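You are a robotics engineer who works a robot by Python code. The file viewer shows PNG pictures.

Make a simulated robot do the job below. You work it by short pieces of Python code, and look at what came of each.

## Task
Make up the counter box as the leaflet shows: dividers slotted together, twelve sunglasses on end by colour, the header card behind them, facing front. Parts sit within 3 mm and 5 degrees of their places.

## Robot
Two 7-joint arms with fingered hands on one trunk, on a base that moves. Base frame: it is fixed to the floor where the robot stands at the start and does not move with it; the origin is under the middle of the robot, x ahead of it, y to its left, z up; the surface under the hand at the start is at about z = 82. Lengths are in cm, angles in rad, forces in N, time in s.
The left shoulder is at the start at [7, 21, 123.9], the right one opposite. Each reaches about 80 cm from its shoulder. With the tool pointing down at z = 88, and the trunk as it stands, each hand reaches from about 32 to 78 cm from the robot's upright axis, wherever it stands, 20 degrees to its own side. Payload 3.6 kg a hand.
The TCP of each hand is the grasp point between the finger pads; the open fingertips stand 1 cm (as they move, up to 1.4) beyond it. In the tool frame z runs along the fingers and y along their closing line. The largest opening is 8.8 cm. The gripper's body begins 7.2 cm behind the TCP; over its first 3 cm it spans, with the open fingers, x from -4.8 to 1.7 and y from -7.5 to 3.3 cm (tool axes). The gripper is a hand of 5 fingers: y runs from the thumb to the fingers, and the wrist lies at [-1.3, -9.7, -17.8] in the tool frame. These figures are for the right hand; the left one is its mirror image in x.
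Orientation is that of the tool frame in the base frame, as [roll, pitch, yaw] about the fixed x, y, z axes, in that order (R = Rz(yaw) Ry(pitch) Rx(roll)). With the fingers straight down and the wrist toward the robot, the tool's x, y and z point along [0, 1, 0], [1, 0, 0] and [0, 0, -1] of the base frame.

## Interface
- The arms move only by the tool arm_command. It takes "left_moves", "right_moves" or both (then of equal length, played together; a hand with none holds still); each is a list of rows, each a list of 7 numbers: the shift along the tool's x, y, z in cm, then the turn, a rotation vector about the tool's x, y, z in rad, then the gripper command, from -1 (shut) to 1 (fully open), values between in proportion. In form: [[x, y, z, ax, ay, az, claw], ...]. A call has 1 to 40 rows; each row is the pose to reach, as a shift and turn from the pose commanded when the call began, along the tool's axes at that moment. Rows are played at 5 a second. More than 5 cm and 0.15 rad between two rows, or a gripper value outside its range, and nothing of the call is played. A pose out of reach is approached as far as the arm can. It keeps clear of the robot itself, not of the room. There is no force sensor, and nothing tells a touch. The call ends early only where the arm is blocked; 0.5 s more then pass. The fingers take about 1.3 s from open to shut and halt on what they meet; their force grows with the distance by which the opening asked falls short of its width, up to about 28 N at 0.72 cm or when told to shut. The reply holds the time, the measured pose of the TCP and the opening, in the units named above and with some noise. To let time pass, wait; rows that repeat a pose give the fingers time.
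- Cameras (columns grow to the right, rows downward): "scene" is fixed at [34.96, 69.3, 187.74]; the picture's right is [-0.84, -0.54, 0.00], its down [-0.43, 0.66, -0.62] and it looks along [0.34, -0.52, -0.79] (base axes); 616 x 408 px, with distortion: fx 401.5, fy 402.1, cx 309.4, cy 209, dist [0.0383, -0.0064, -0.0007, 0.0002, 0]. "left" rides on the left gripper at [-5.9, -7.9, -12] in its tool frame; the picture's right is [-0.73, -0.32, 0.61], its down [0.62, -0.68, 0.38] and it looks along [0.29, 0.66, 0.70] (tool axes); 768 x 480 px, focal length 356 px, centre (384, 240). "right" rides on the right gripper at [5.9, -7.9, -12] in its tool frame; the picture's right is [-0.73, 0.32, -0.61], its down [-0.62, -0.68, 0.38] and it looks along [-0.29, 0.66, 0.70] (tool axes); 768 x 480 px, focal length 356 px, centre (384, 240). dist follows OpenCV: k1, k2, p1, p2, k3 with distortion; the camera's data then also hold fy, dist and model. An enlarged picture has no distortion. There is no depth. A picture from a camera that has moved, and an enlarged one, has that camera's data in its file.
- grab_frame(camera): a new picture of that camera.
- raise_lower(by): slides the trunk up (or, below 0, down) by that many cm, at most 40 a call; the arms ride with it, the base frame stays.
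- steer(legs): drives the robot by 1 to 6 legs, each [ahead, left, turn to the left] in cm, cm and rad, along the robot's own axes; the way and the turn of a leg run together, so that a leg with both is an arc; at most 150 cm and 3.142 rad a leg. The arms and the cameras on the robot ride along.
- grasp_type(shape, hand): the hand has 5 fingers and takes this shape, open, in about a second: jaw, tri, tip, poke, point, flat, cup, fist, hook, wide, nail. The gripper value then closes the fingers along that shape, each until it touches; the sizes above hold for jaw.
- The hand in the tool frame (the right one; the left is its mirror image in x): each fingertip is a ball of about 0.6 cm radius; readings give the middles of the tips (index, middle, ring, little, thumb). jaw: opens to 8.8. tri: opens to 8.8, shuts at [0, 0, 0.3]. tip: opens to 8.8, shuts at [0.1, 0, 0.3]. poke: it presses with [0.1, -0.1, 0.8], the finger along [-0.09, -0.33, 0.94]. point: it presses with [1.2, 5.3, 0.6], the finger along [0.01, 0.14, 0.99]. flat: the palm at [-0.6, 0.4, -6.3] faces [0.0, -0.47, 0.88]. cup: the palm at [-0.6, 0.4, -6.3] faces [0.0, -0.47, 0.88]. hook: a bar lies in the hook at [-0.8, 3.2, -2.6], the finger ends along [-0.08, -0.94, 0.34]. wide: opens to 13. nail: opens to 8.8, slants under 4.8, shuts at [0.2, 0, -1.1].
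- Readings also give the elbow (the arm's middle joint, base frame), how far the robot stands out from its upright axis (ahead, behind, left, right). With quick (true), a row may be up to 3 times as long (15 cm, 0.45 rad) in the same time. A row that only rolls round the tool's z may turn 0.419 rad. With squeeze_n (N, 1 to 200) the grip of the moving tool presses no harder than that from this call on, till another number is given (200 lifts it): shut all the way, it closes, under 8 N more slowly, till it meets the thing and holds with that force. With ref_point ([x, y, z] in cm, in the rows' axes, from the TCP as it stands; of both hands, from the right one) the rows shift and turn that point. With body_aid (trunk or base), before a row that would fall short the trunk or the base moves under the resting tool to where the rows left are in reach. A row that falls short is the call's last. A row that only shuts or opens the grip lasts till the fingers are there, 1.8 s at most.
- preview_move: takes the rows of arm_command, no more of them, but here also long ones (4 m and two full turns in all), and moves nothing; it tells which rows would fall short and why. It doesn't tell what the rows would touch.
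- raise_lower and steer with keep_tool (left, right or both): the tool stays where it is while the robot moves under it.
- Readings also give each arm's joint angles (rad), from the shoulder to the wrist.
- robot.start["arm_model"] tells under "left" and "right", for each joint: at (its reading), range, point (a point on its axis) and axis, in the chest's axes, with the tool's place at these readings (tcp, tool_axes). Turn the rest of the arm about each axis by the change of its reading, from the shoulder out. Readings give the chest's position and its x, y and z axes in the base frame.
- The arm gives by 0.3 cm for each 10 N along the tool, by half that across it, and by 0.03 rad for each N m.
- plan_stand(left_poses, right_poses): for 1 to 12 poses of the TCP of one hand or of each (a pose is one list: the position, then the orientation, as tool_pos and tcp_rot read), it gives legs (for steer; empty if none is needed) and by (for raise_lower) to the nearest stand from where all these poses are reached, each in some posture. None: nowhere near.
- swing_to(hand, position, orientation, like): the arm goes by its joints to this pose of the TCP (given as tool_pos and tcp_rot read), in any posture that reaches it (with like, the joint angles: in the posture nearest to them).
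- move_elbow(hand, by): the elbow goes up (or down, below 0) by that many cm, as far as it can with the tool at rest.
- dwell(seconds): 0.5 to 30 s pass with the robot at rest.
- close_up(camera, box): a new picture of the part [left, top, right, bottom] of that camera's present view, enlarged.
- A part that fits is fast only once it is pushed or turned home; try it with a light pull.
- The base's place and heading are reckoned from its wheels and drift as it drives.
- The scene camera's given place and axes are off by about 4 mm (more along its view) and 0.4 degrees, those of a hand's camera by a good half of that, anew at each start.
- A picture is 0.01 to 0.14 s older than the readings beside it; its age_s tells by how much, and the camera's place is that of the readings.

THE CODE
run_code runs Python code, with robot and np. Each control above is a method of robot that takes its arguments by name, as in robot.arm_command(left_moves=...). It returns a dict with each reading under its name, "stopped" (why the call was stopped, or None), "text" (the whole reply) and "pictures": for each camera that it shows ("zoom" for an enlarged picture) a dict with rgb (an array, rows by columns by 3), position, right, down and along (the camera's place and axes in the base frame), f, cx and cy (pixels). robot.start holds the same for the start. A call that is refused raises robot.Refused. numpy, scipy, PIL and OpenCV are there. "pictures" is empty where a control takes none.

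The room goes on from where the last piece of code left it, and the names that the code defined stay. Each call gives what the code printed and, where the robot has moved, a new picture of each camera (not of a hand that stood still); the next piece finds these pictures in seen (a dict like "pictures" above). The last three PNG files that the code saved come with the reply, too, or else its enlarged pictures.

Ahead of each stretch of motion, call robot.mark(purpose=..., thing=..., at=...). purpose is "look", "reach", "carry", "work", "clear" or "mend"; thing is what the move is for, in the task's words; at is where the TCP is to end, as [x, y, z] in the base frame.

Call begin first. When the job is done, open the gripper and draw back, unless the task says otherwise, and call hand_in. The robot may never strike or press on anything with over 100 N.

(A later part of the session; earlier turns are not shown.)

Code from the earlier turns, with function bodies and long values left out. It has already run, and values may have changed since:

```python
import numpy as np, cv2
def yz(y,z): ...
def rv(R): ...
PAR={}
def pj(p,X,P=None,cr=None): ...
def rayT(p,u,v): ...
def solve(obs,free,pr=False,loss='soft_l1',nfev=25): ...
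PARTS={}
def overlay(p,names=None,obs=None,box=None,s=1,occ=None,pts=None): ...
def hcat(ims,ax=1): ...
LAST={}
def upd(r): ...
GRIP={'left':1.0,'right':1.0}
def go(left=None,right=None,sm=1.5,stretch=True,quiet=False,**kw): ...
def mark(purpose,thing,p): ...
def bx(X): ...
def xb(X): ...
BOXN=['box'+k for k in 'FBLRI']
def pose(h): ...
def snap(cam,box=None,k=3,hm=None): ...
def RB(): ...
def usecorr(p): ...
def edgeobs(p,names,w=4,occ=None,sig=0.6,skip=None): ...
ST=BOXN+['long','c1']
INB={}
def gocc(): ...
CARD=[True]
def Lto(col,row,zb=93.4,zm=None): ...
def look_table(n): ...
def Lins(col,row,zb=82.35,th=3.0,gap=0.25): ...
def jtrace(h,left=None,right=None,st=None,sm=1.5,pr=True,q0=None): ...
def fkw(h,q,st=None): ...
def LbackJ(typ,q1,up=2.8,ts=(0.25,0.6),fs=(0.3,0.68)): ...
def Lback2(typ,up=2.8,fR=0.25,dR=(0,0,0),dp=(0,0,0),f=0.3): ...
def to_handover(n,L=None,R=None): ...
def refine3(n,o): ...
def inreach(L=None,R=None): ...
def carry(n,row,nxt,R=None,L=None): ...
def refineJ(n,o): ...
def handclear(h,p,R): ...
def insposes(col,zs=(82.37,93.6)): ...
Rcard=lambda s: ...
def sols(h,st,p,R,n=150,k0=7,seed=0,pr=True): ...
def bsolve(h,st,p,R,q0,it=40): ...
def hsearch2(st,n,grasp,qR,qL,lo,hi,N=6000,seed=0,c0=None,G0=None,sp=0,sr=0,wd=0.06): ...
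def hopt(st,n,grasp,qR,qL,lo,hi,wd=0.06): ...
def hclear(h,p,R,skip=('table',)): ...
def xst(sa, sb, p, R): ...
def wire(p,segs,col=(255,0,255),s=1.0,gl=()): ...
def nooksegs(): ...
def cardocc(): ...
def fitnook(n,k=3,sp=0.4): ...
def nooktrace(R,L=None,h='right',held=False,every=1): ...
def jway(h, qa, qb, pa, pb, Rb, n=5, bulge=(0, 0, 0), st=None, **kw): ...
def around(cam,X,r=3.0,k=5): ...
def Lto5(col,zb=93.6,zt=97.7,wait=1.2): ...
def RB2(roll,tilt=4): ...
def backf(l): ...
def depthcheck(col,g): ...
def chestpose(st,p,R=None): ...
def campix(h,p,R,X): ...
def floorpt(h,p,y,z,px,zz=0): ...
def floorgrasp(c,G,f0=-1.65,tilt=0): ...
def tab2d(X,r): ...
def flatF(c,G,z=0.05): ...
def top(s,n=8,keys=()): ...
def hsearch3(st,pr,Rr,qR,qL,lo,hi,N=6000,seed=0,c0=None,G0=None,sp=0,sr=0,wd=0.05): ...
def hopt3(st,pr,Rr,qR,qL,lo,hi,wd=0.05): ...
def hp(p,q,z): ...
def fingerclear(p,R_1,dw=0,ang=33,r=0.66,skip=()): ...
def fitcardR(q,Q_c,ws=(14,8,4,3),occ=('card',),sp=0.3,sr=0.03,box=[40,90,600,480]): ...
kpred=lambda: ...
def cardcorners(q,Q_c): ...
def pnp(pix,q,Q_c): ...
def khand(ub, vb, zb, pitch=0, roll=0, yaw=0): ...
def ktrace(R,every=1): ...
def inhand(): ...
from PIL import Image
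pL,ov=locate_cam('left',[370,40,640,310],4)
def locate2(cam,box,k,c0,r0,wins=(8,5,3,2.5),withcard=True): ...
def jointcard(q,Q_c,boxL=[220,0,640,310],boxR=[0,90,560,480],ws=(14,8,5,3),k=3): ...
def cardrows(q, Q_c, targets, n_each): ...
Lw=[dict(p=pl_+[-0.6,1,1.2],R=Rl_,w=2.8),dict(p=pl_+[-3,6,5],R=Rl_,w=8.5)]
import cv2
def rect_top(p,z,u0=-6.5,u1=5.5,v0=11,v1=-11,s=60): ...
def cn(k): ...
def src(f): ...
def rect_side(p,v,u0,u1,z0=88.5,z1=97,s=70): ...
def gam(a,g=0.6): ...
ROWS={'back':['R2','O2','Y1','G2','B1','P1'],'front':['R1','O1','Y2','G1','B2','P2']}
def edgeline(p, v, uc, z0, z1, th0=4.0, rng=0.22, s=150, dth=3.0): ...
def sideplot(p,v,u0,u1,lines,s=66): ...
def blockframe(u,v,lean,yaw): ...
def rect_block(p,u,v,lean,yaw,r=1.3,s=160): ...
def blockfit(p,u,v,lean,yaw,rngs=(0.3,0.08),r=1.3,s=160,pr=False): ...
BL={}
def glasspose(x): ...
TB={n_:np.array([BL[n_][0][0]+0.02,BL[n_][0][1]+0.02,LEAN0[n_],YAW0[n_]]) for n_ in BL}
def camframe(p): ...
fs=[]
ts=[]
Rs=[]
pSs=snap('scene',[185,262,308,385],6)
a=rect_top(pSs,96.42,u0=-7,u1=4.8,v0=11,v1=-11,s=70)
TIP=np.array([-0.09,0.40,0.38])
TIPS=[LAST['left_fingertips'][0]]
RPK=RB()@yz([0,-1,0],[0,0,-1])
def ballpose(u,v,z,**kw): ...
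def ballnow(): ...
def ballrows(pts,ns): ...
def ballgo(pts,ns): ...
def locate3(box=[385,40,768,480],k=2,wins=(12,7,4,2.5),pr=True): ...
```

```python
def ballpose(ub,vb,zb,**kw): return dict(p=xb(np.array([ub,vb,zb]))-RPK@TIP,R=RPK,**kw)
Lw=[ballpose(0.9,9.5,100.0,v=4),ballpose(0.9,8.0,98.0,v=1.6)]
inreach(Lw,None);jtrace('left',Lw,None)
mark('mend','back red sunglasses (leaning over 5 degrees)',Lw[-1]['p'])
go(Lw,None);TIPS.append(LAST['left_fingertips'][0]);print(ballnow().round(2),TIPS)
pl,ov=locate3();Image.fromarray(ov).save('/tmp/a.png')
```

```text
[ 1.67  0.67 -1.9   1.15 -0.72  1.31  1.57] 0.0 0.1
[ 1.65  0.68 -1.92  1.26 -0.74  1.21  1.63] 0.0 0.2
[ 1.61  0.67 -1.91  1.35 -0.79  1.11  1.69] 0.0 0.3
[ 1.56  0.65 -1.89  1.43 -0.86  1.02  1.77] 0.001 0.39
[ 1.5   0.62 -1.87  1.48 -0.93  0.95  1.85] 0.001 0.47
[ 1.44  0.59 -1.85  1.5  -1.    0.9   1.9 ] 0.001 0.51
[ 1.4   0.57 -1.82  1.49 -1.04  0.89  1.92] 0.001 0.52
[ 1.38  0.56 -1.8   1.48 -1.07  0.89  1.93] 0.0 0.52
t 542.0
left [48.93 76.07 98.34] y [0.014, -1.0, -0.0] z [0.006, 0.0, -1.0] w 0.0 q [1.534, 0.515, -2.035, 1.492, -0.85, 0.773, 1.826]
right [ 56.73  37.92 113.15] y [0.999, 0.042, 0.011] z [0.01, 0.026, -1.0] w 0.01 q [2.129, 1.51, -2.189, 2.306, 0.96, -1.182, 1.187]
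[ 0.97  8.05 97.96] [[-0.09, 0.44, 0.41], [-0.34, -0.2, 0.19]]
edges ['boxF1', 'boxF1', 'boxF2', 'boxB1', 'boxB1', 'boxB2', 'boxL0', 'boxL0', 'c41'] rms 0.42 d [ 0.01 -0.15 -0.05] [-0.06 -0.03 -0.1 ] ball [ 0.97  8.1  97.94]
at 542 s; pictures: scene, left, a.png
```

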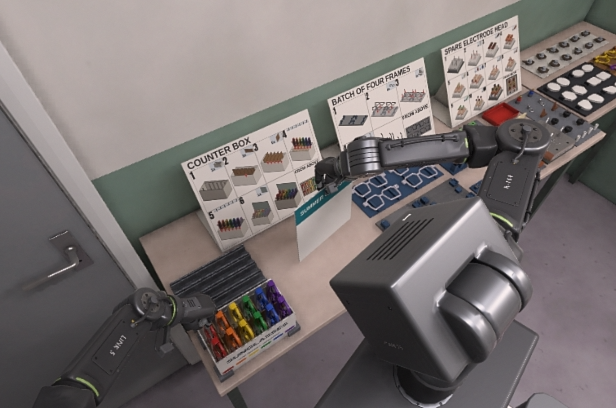

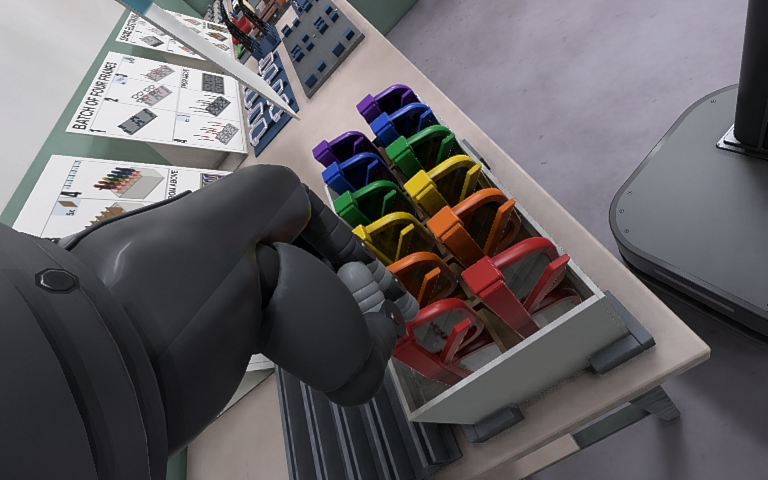

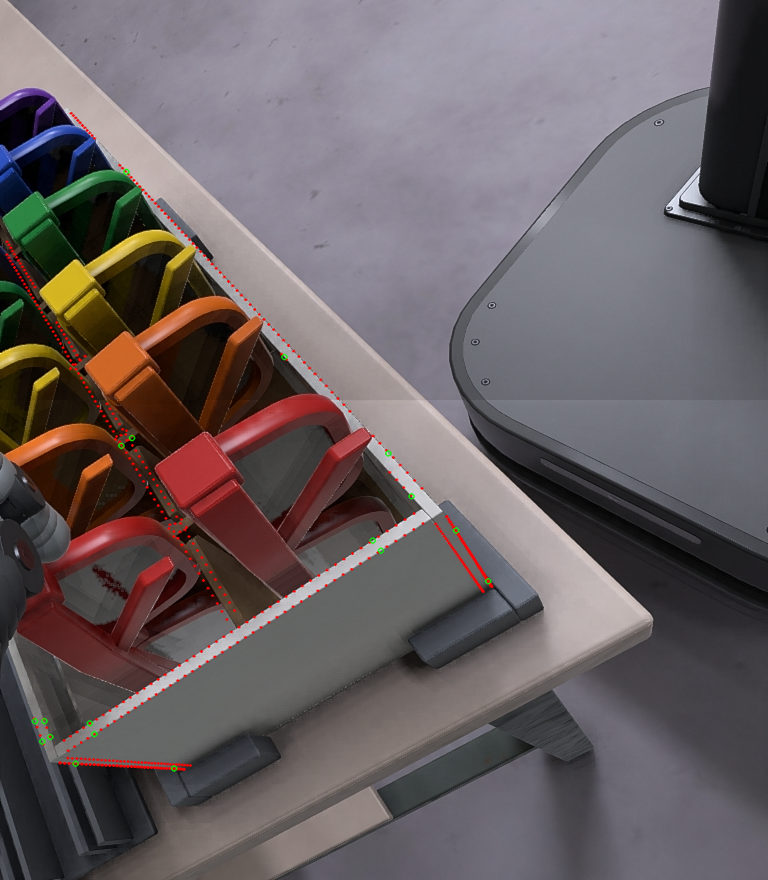

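```python
def circ(p,X,r,col,im):
    o_,Rc_=camframe(p);d=X-o_;L_=np.linalg.norm(d);d/=L_;e1=np.cross(d,[0,0,1.]);e1/=np.linalg.norm(e1);e2=np.cross(d,e1);t=np.linspace(0,2*np.pi,60)
    for x,y in pj(p,X+r*(np.cos(t)[:,None]*e1+np.sin(t)[:,None]*e2)): cv2.circle(im,(int(round(x)),int(round(y))),1,col,-1)
p1=snap('left',[360,255,460,375],7);p2=snap('scene',[190,300,235,345],14)
pp,RR=pose('left');ims=[]
for p_ in (p1,p2):
    im=gam(p_['rgb'],0.7).copy()
    circ(p_,pp+RR@np.array([-0.34,-0.2,0.19]),0.6,(255,0,0),im);circ(p_,pp+RR@np.array([-0.15,0.1,0.24]),0.6,(0,255,0),im);ims.append(im)
Image.fromarray(hcat(ims)).save('/tmp/a.png');print([i.shape for i in ims],LAST['left_fingertips'])
```

```text
[(839, 768, 3), (633, 631, 3)] [[-0.34, -0.2, 0.19], [0.79, -0.22, -3.85], [2.07, -0.58, -4.59], [3.17, -0.73, -5.26], [-0.55, -0.24, -3.57]]
at 542 s; pictures: a.png
```

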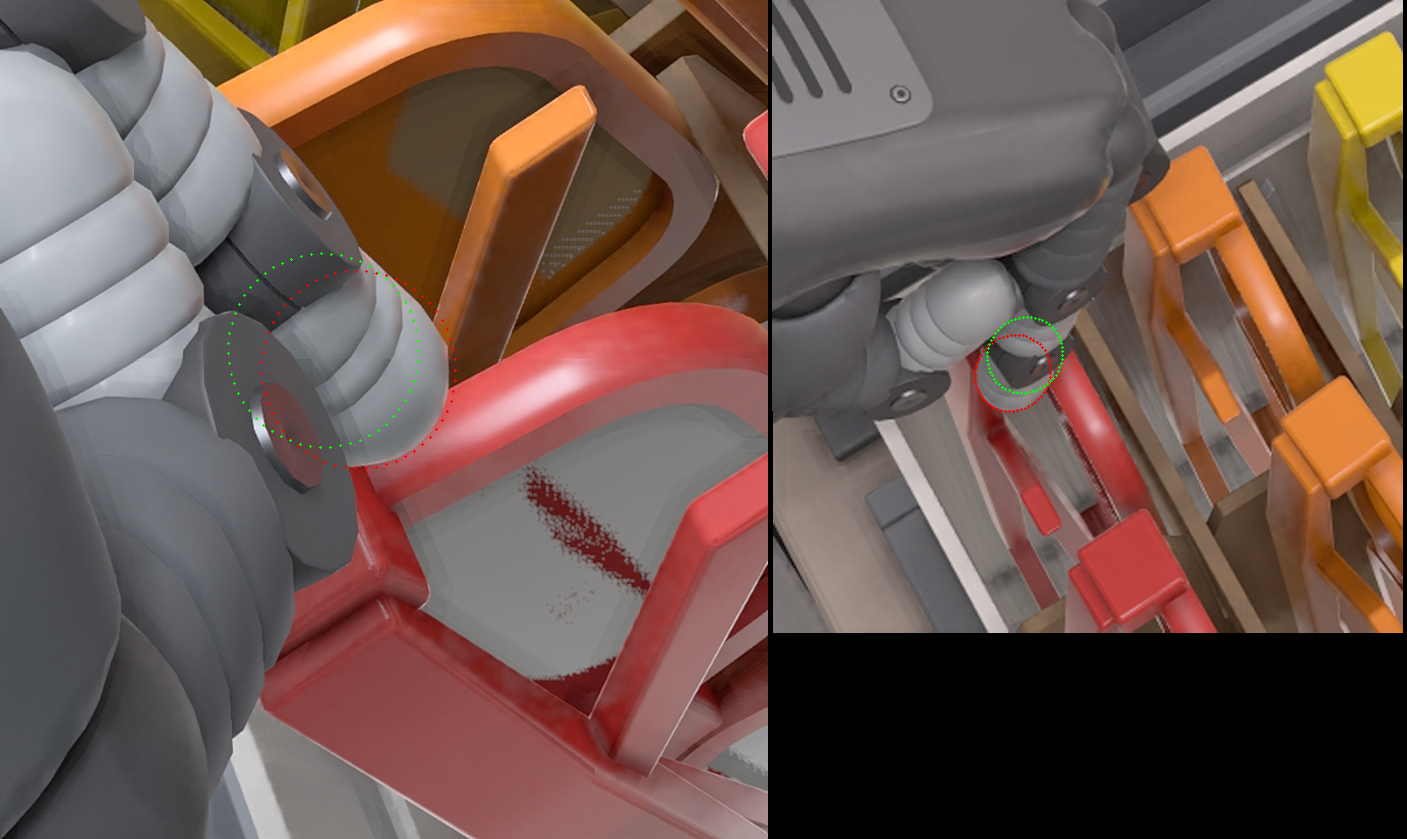

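```python
TIP=np.array([-0.31,-0.19,0.2]);TIPS=TIPS[1:];print(ballnow().round(2))
FR=[0.17,0.36,0.55,0.72,0.86,0.95,1.0]
mark('mend','back red sunglasses (leaning over 5 degrees)',ballpose(2.7,8.02,96.58)['p'])
ballgo([(0.95,8.02,96.58),(2.60,8.02,96.58)],[[0.4,0.8,1.0],FR])
pl,ov=locate3()
def look_push(v):
    p1=snap('left',[370,235,520,400],5);a=gam(rect_side(p1,v,-0.8,5.6,z0=88,s=90))
    for u in np.arange(0,5.6,1.0): a[::5,int((5.6-u)*90)]=[0,255,255]
    Image.fromarray(hcat([gam(p1['rgb'],0.7),a])).save('/tmp/a.png');return p1
p1=look_push(8.02)
```

```text
[ 0.75  8.69 98.12]
stopped None ball [ 2.43  7.93 96.57] tip [-0.18, -0.15, 0.21]
edges ['boxF1', 'boxF1', 'boxF2', 'boxB1', 'boxB1', 'boxB2', 'boxL0', 'boxL0', 'boxI1', 'boxI1', 'c11', 'c21', 'c31', 'c41', 'c51', 'c51'] rms 0.45 d [-0.   -0.03 -0.09] [-0.11 -0.14 -0.13] ball [ 2.42  7.94 96.5 ]
at 545 s; pictures: scene, left, a.png
```

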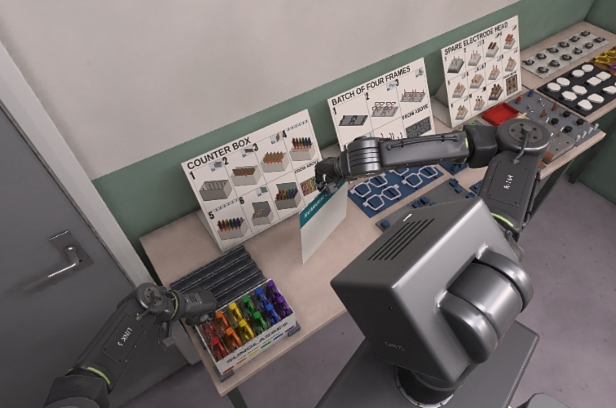

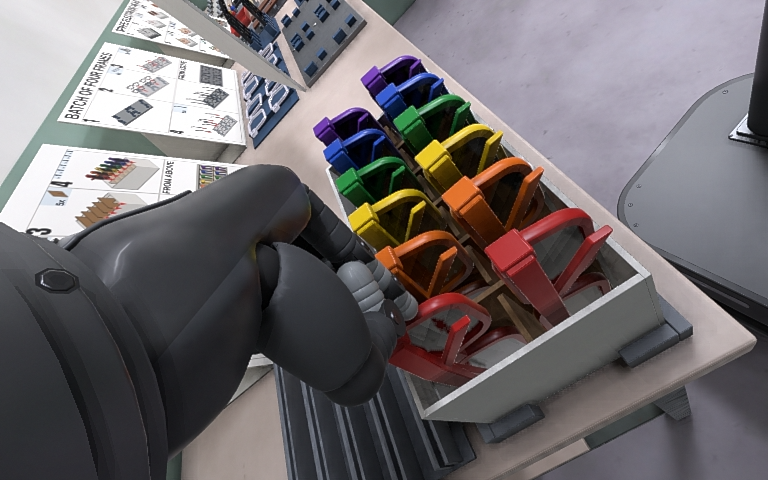

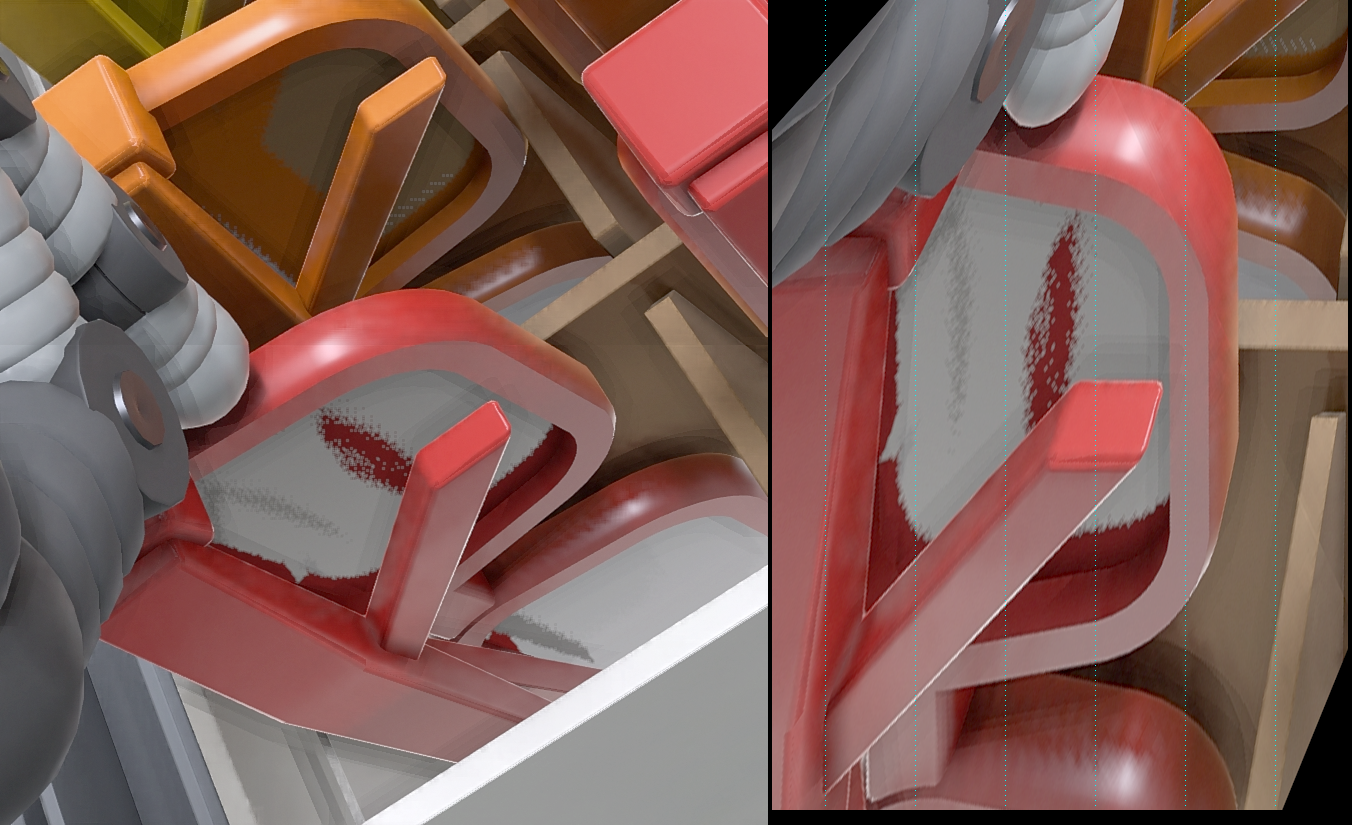

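```python
print(LAST['right_fingertips'],LAST['right_width'],GRIP)
pr0=snap('right',[0,0,768,480],1);Image.fromarray(pr0['rgb']).save('/tmp/a.png')
Image.fromarray(gam(snap('right',[300,200,480,380],5)['rgb'],0.7)).save('/tmp/b.png')
Image.fromarray(gam(snap('scene',[280,150,380,275],7)['rgb'],0.8)).save('/tmp/c.png')
```

```text
[[0.76, 0.24, 0.25], [-0.62, 0.63, 0.27], [-2.19, -0.42, -5.51], [-3.08, -0.5, -5.87], [-0.16, -0.62, 0.22]] 0.01 {'left': 0.9318181818181817, 'right': -1.0}
at 545 s; pictures: a.png, b.png, c.png
```

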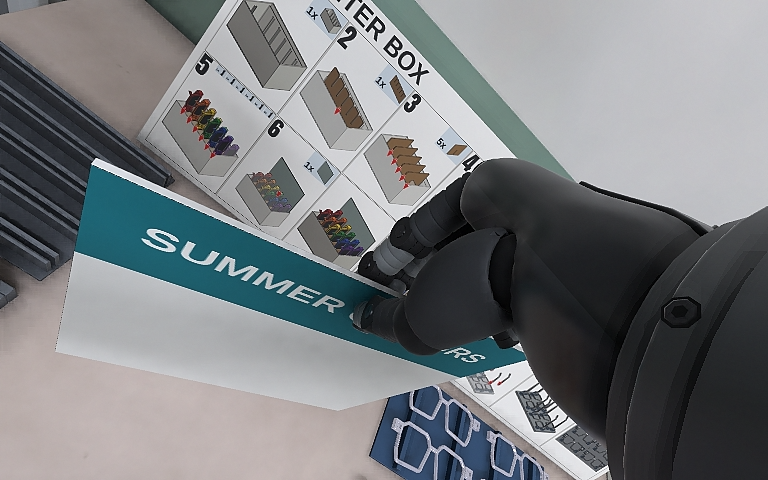

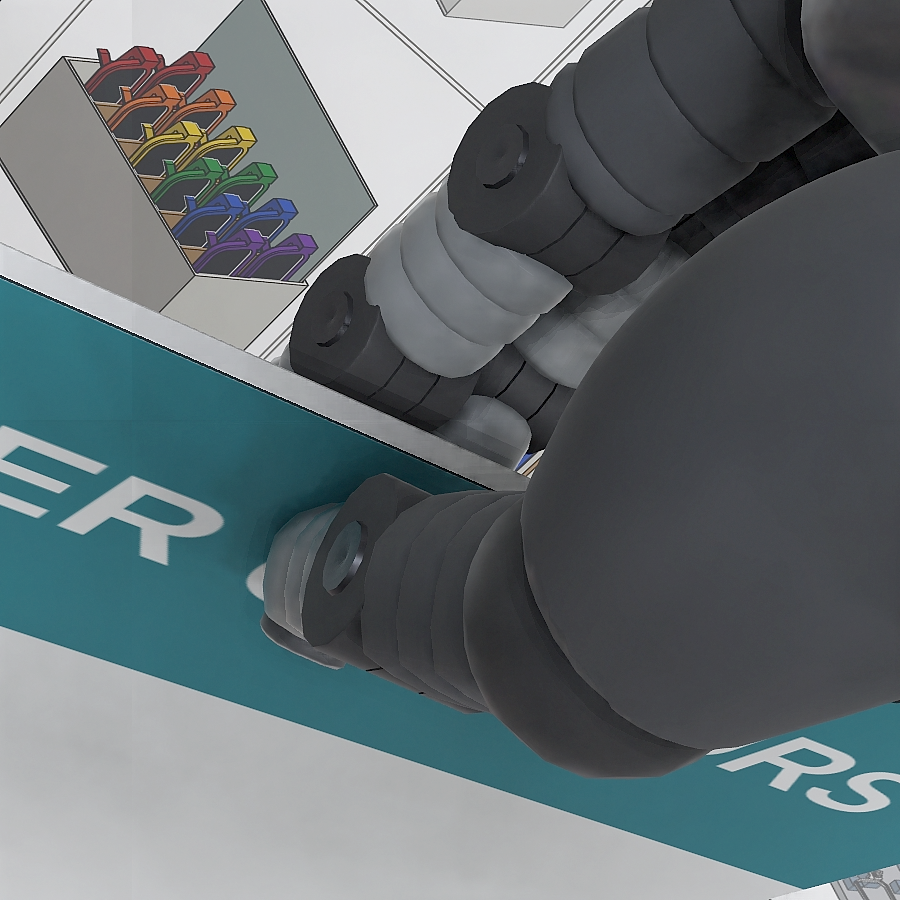

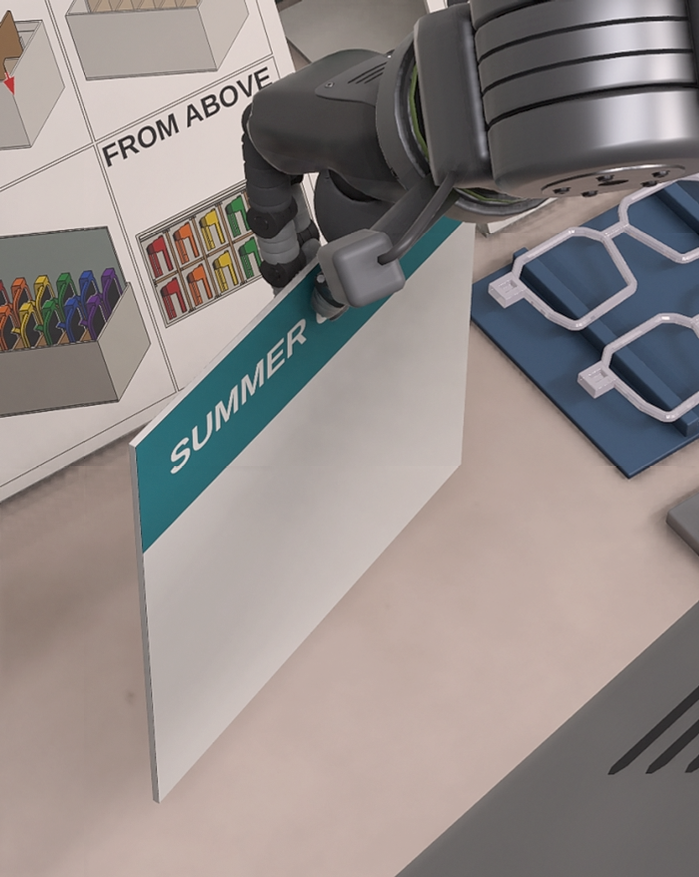

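```python
print(bx(camframe(p1)[0]).round(2))
p2=snap('scene',[195,298,235,340],16);pp,RR=pose('left')
im=gam(p2['rgb'],0.7).copy();circ(p2,pp+RR@TIP,0.6,(0,255,0),im)
p3=snap('left',[375,270,500,400],6)
# rim left face: inner lens edge and outer edge
for nm,v_,uc in(('lens edge',8.30,1.03),('rim face edge',8.30,0.62),('rim silhouette',7.72,0.58)):
    print(nm,np.round(edgeline(p3,v_,uc,91.9,93.9,th0=0,rng=0.1),2))
a=gam(rect_side(p3,8.30,-0.4,5.4,z0=87,z1=97.5,s=80))
for u in np.arange(0,5.4,1.0): a[::5,int((5.4-u)*80)]=[0,255,255]
Image.fromarray(hcat([im,a])).save('/tmp/a.png')
```

```text
[ -3.24  15.8  108.93]
lens edge [ 1.03 -0.2   0.72]
rim face edge [ 0.61 -0.1   0.78]
rim silhouette [ 0.57 -0.3   0.96]
at 545 s; pictures: a.png
```

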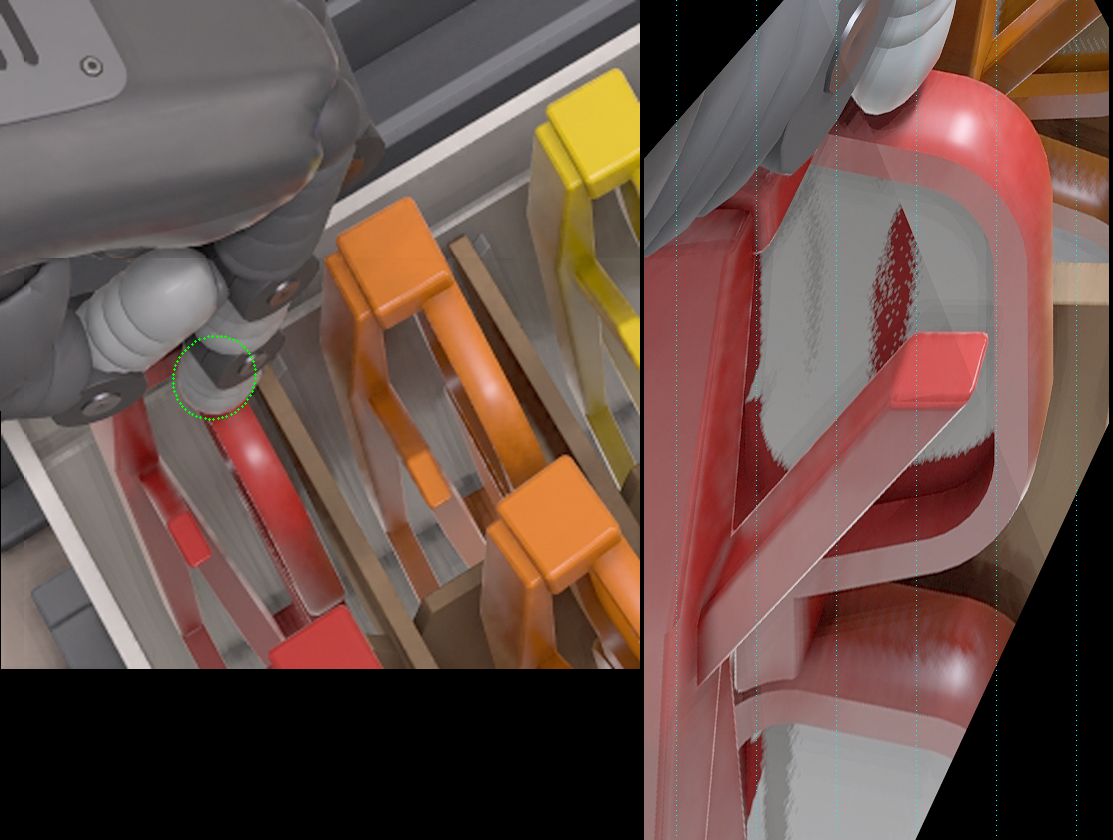

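```python
def tilt(v_block,u_guess=0.6,box=[385,255,510,400],th0=-1,show_=True):
    p3=snap('left',box,6);o=[edgeline(p3,v_block+dv,u_guess+du,91.9,93.9,th0=th0,rng=0.14,dth=3.5) for dv,du in((0,0.43),(0,0.01),(-0.58,-0.03))]
    print('rim edges',np.round(o,2).tolist())
    if show_:
        a=gam(rect_side(p3,v_block,u_guess-1,u_guess+4.8,z0=85,z1=97.5,s=70));Image.fromarray(hcat([gam(p3['rgb'],0.7),a])).save('/tmp/a.png')
    return p3,o
def cardyaw():
    t=np.array(LAST['right_fingertips']);return 'right tips',t[[0,1,4]].tolist(),'yaw %.0f'%np.degrees(np.arctan2(t[1,1]-t[0,1],t[0,0]-t[1,0]))
b=ballnow();rowsL=ballrows([b+[0.2,0,0]],[3]);rowsR=[[0,0,0,0,0,0,-1]]*3
r=robot.arm_command(left_moves=rowsL,right_moves=rowsR,squeeze_n=8);upd(r);print(r['stopped'],ballnow().round(2),cardyaw())
pl,ov=locate3();p3,o=tilt(8.30)
```

```text
None [ 2.69  8.09 96.56] ('right tips', [[0.71, 0.37, 0.4], [-0.77, 0.64, 0.33], [-0.05, -0.59, 0.24]], 'yaw 10')
edges ['boxF1', 'boxF1', 'boxF2', 'boxB1', 'boxB1', 'boxB2', 'boxL0', 'boxL0', 'c11', 'c21', 'c31', 'c41', 'c51', 'c51'] rms 1.06 d [ 0.12 -0.32  0.  ] [-0.1  -0.13 -0.25] ball [ 2.48  8.03 96.58]
rim edges [[0.97, -0.3, 0.9], [0.55, -0.5, 0.89], [0.52, -0.5, 0.96]]
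at 546 s; pictures: scene, a.png
```

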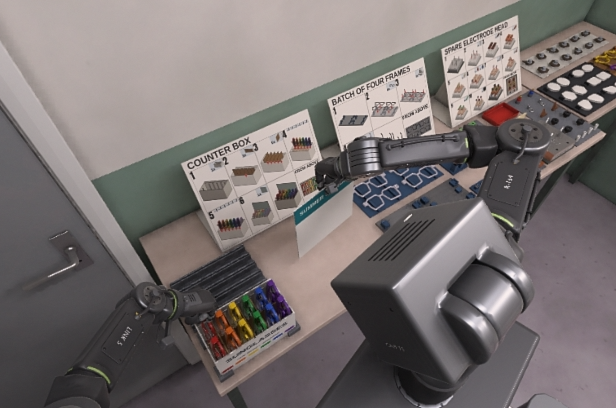

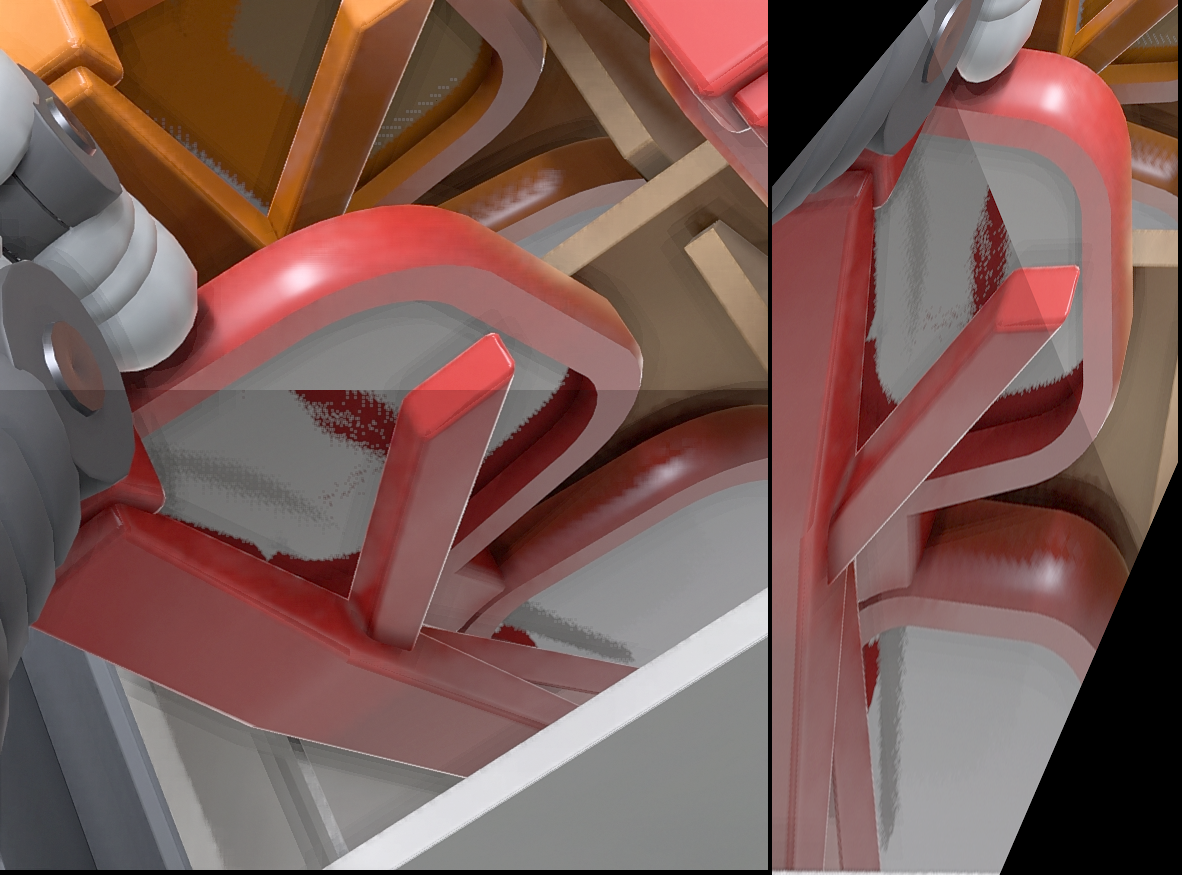

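```python
pl,ov=locate3(box=[385,120,720,440],k=4,wins=(8,5,3,2.5));Image.fromarray(ov).save('/tmp/a.png')
for n_ in ('O2','Y1','R1','O1','Y2'):
    x,a0,res=blockfit(snap('left',[330,100,560,320],5),*TB[n_],rngs=(0.2,0.08));print(n_,(x-TB[n_]).round(2))
p3,o=tilt(8.30,show_=False)
def tipview(p,n_,lean,z=95.3):
    u,v=TB[n_][:2];return gam(rect_top(p,z,u0=-1,u1=3.6,v0=v+2.2,v1=v-1.6,s=150))
a=tipview(p3,'R2',0,95.2);b_=tipview(p1,'R2',0,95.2)
for im in (a,b_):
    for v in (8,9,10): im[::4,int((TB['R2'][1]+2.2-v)*150)]=[0,255,255]
    for u in (0,1,2,3): im[int((3.6-u)*150),::4]=[0,255,255]
Image.fromarray(np.hstack([b_,a])).save('/tmp/b.png')
```

```text
edges ['boxF1', 'boxF1', 'boxB1', 'boxB1', 'boxB2', 'boxL0', 'boxL0', 'c11', 'c21', 'c31', 'c41', 'c51', 'c51'] rms 0.97 d [ 0.11 -0.32  0.  ] [-0.13 -0.1  -0.33] ball [ 2.49  8.03 96.59]
O2 [0.1  0.06 0.   6.8 ]
Y1 [0.03 0.05 0.   0.6 ]
R1 [ 0.08  0.02  0.   -0.1 ]
O1 [-0.01  0.01  0.   -0.25]
Y2 [-0.02  0.02  0.    0.35]
rim edges [[0.97, -0.3, 0.88], [0.55, -0.6, 0.88], [0.52, -0.7, 0.94]]
at 546 s; pictures: a.png, b.png
```

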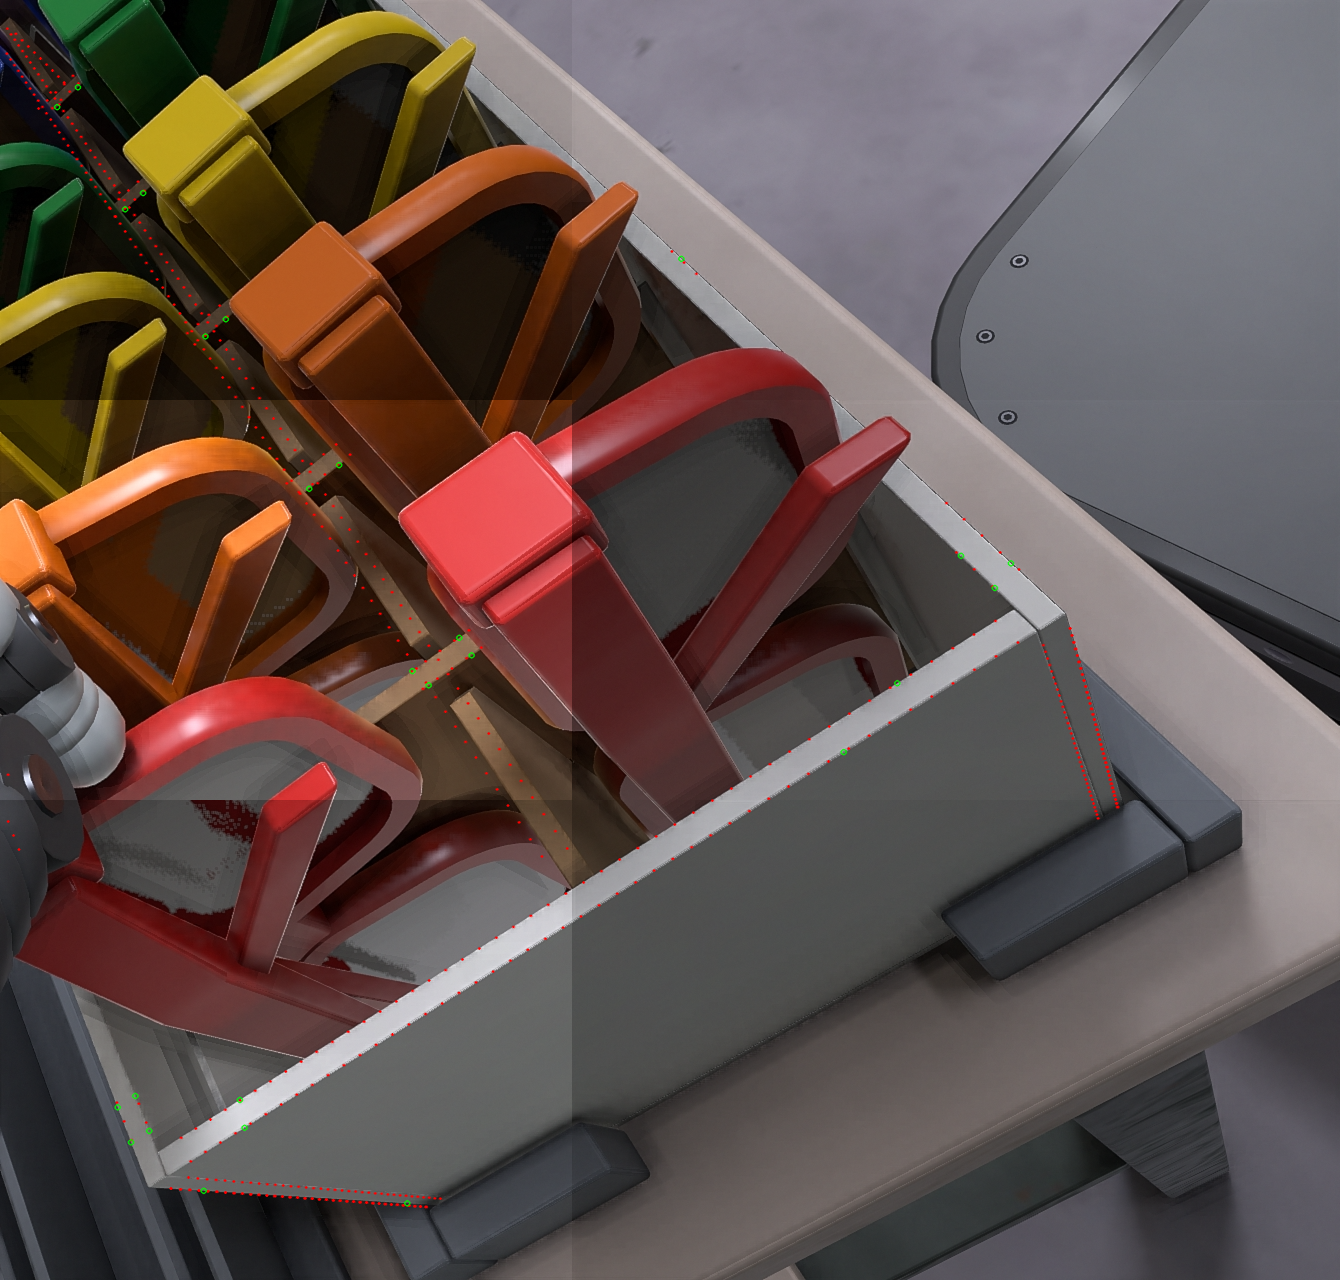

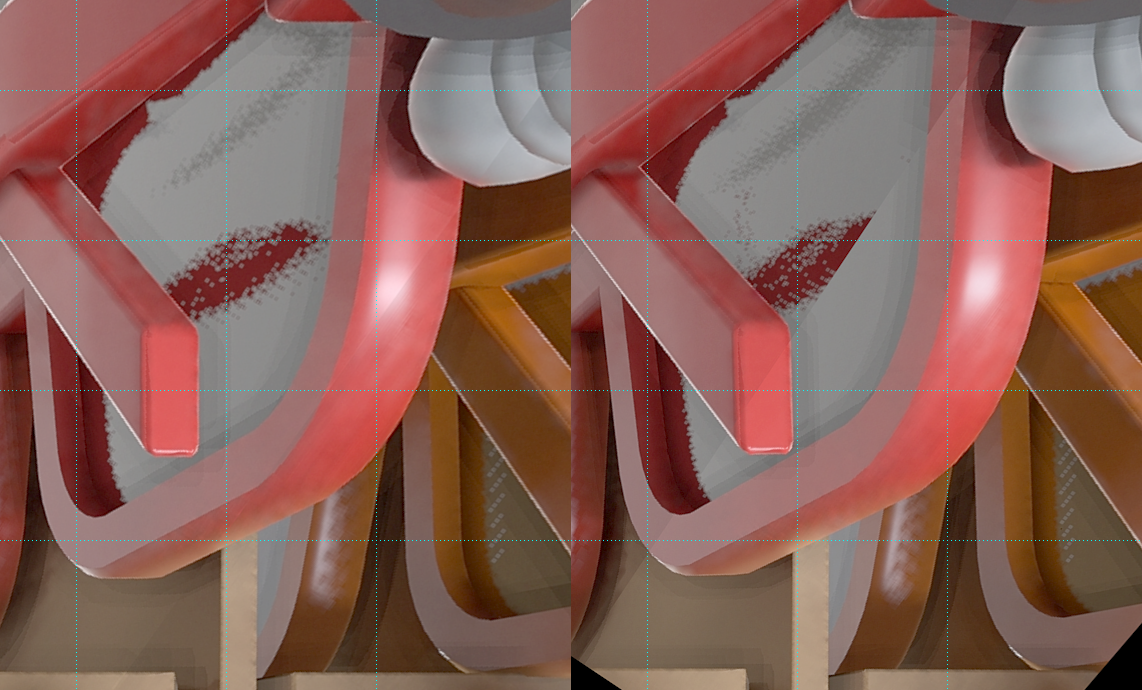

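```python
pSn=snap('scene',[185,262,308,385],6)
print(LAST['left_fingertips'],LAST['left_width'])
for n_ in ('Y1','G2','B1','P1','R1','O1','Y2','G1','B2','P2'):
    x,a0,res=blockfit(pSn,*TB[n_],rngs=(0.2,0.06));x0,_,_=blockfit(pSs,*TB[n_],rngs=(0.12,0.06));print(n_,(x-x0).round(2))
a=rect_top(pSn,92.5,u0=-7,u1=7,v0=11.5,v1=-11.5,s=60);b_=rect_top(pSs,92.5,u0=-7,u1=7,v0=11.5,v1=-11.5,s=60)
Image.fromarray(np.stack([a.mean(2),b_.mean(2),b_.mean(2)],2).astype(np.uint8)).save('/tmp/a.png')
```

```text
[[-0.26, 0.1, 0.27], [0.79, -0.22, -3.85], [2.07, -0.58, -4.59], [3.17, -0.73, -5.26], [-0.55, -0.24, -3.57]] 0.0
Y1 [0.19 0.   0.   0.25]
G2 [ 0.17 -0.01  0.    0.15]
B1 [ 0.14  0.01  0.   -0.75]
P1 [ 0.12  0.    0.   -0.1 ]
R1 [ 0.24  0.04  0.   -0.5 ]
O1 [ 0.22  0.04  0.   -0.55]
Y2 [ 0.2   0.03  0.   -0.55]
G1 [ 0.18  0.04  0.   -0.4 ]
B2 [0.16 0.03 0.   0.15]
P2 [ 0.13  0.03  0.   -0.2 ]
at 546 s; pictures: a.png
```

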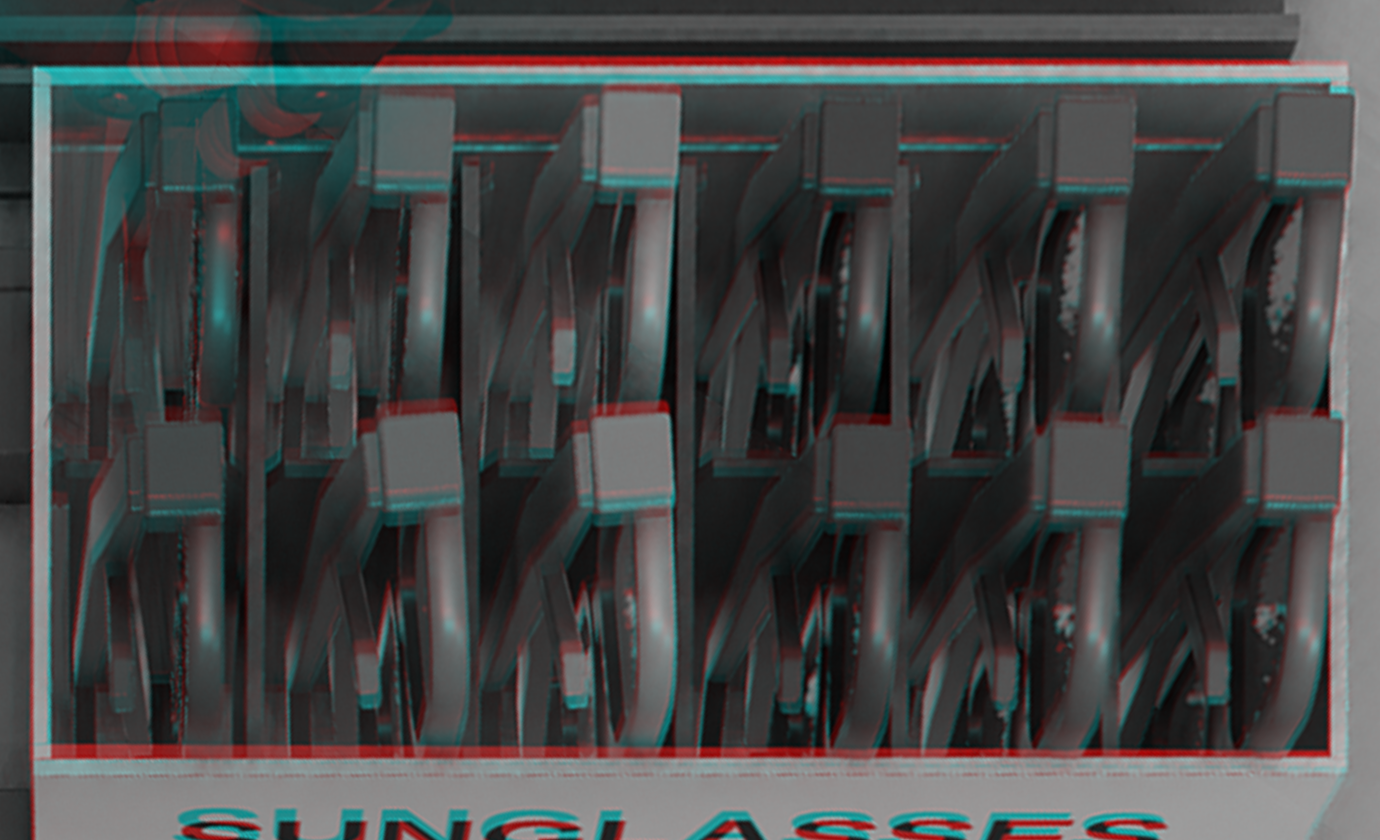

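```python
b=ballnow();ballgo([b+[0,0.04,0.2]],[3]);print(cardyaw())
pSn=snap('scene',[185,262,308,385],6)
for n_ in ('Y1','P1','R1','Y2','P2'):
    x,a0,res=blockfit(pSn,*TB[n_],rngs=(0.2,0.06));x0,_,_=blockfit(pSs,*TB[n_],rngs=(0.12,0.06));print(n_,(x-x0).round(2))
pl,ov=locate3(box=[385,120,720,440],k=3,wins=(14,9,5,3,2.5));p3,o=tilt(8.30)
```

```text
stopped None ball [ 2.53  8.07 96.76] tip [-0.22, 0.21, 0.29]
('right tips', [[0.81, 0.27, 0.31], [-0.74, 0.66, 0.27], [-0.06, -0.6, 0.3]], 'yaw 14')
Y1 [ 0.11  0.    0.   -0.35]
P1 [ 0.03  0.    0.   -0.5 ]
R1 [0.15 0.04 0.   0.3 ]
Y2 [ 0.11  0.04  0.   -0.25]
P2 [ 0.04  0.04  0.   -0.5 ]
edges ['boxF1', 'boxF1', 'boxF2', 'boxB1', 'boxB1', 'boxB2', 'boxL0', 'boxL0', 'c11', 'c21', 'c31', 'c41', 'c51', 'c51'] rms 0.81 d [ 0.19 -0.06 -0.  ] [-0.32 -0.22 -0.42] ball [ 2.56  8.06 96.69]
rim edges [[0.9, 0.2, 0.88], [0.49, -0.3, 0.94], [0.47, -0.3, 0.95]]
at 547 s; pictures: scene, a.png
```

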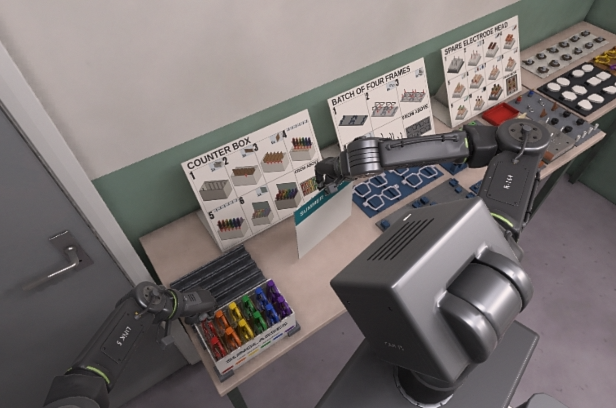

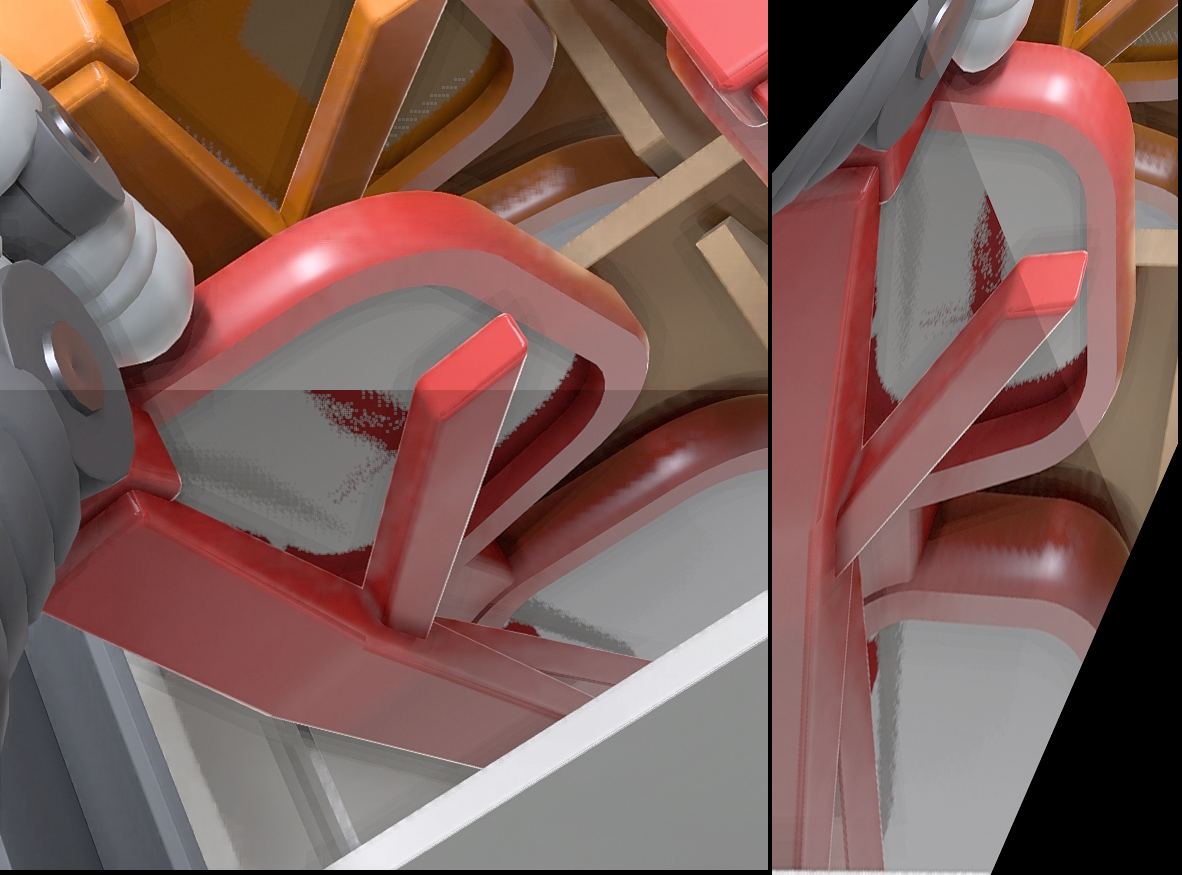

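```python
b=ballnow();mark('mend','back red sunglasses (leaning over 5 degrees)',ballpose(0.8,8.4,99)['p'])
ballgo([b+[-0.25,0.2,0],b+[-1.7,0.25,0],b+[-1.7,0.4,2.6]],[2,6,3]);print(cardyaw())
pSn=snap('scene',[185,262,308,385],6)
for n_ in ('Y1','P1','R1','Y2','P2'):
    x,a0,res=blockfit(pSn,*TB[n_],rngs=(0.2,0.06));x0,_,_=blockfit(pSs,*TB[n_],rngs=(0.12,0.06));print(n_,(x-x0).round(2))
Image.fromarray(gam(snap('left',[370,235,560,420],5)['rgb'],0.7)).save('/tmp/a.png')
a=rect_top(pSn,92.5,u0=-7,u1=7,v0=11.5,v1=-11.5,s=60);b_=rect_top(pSs,92.5,u0=-7,u1=7,v0=11.5,v1=-11.5,s=60)
Image.fromarray(np.stack([a.mean(2),b_.mean(2),b_.mean(2)],2).astype(np.uint8)).save('/tmp/b.png')
```

```text
stopped None ball [ 0.99  8.29 99.23] tip [-0.21, 0.01, 0.36]
('right tips', [[0.78, 0.47, 0.41], [-0.74, 0.66, 0.27], [-0.06, -0.6, 0.3]], 'yaw 7')
Y1 [0.1 0.  0.  0. ]
P1 [ 0.03  0.    0.   -0.65]
R1 [ 0.14  0.04  0.   -0.2 ]
Y2 [ 0.1   0.04  0.   -0.2 ]
P2 [ 0.03  0.04  0.   -0.2 ]
at 550 s; pictures: scene, left, a.png, b.png
```

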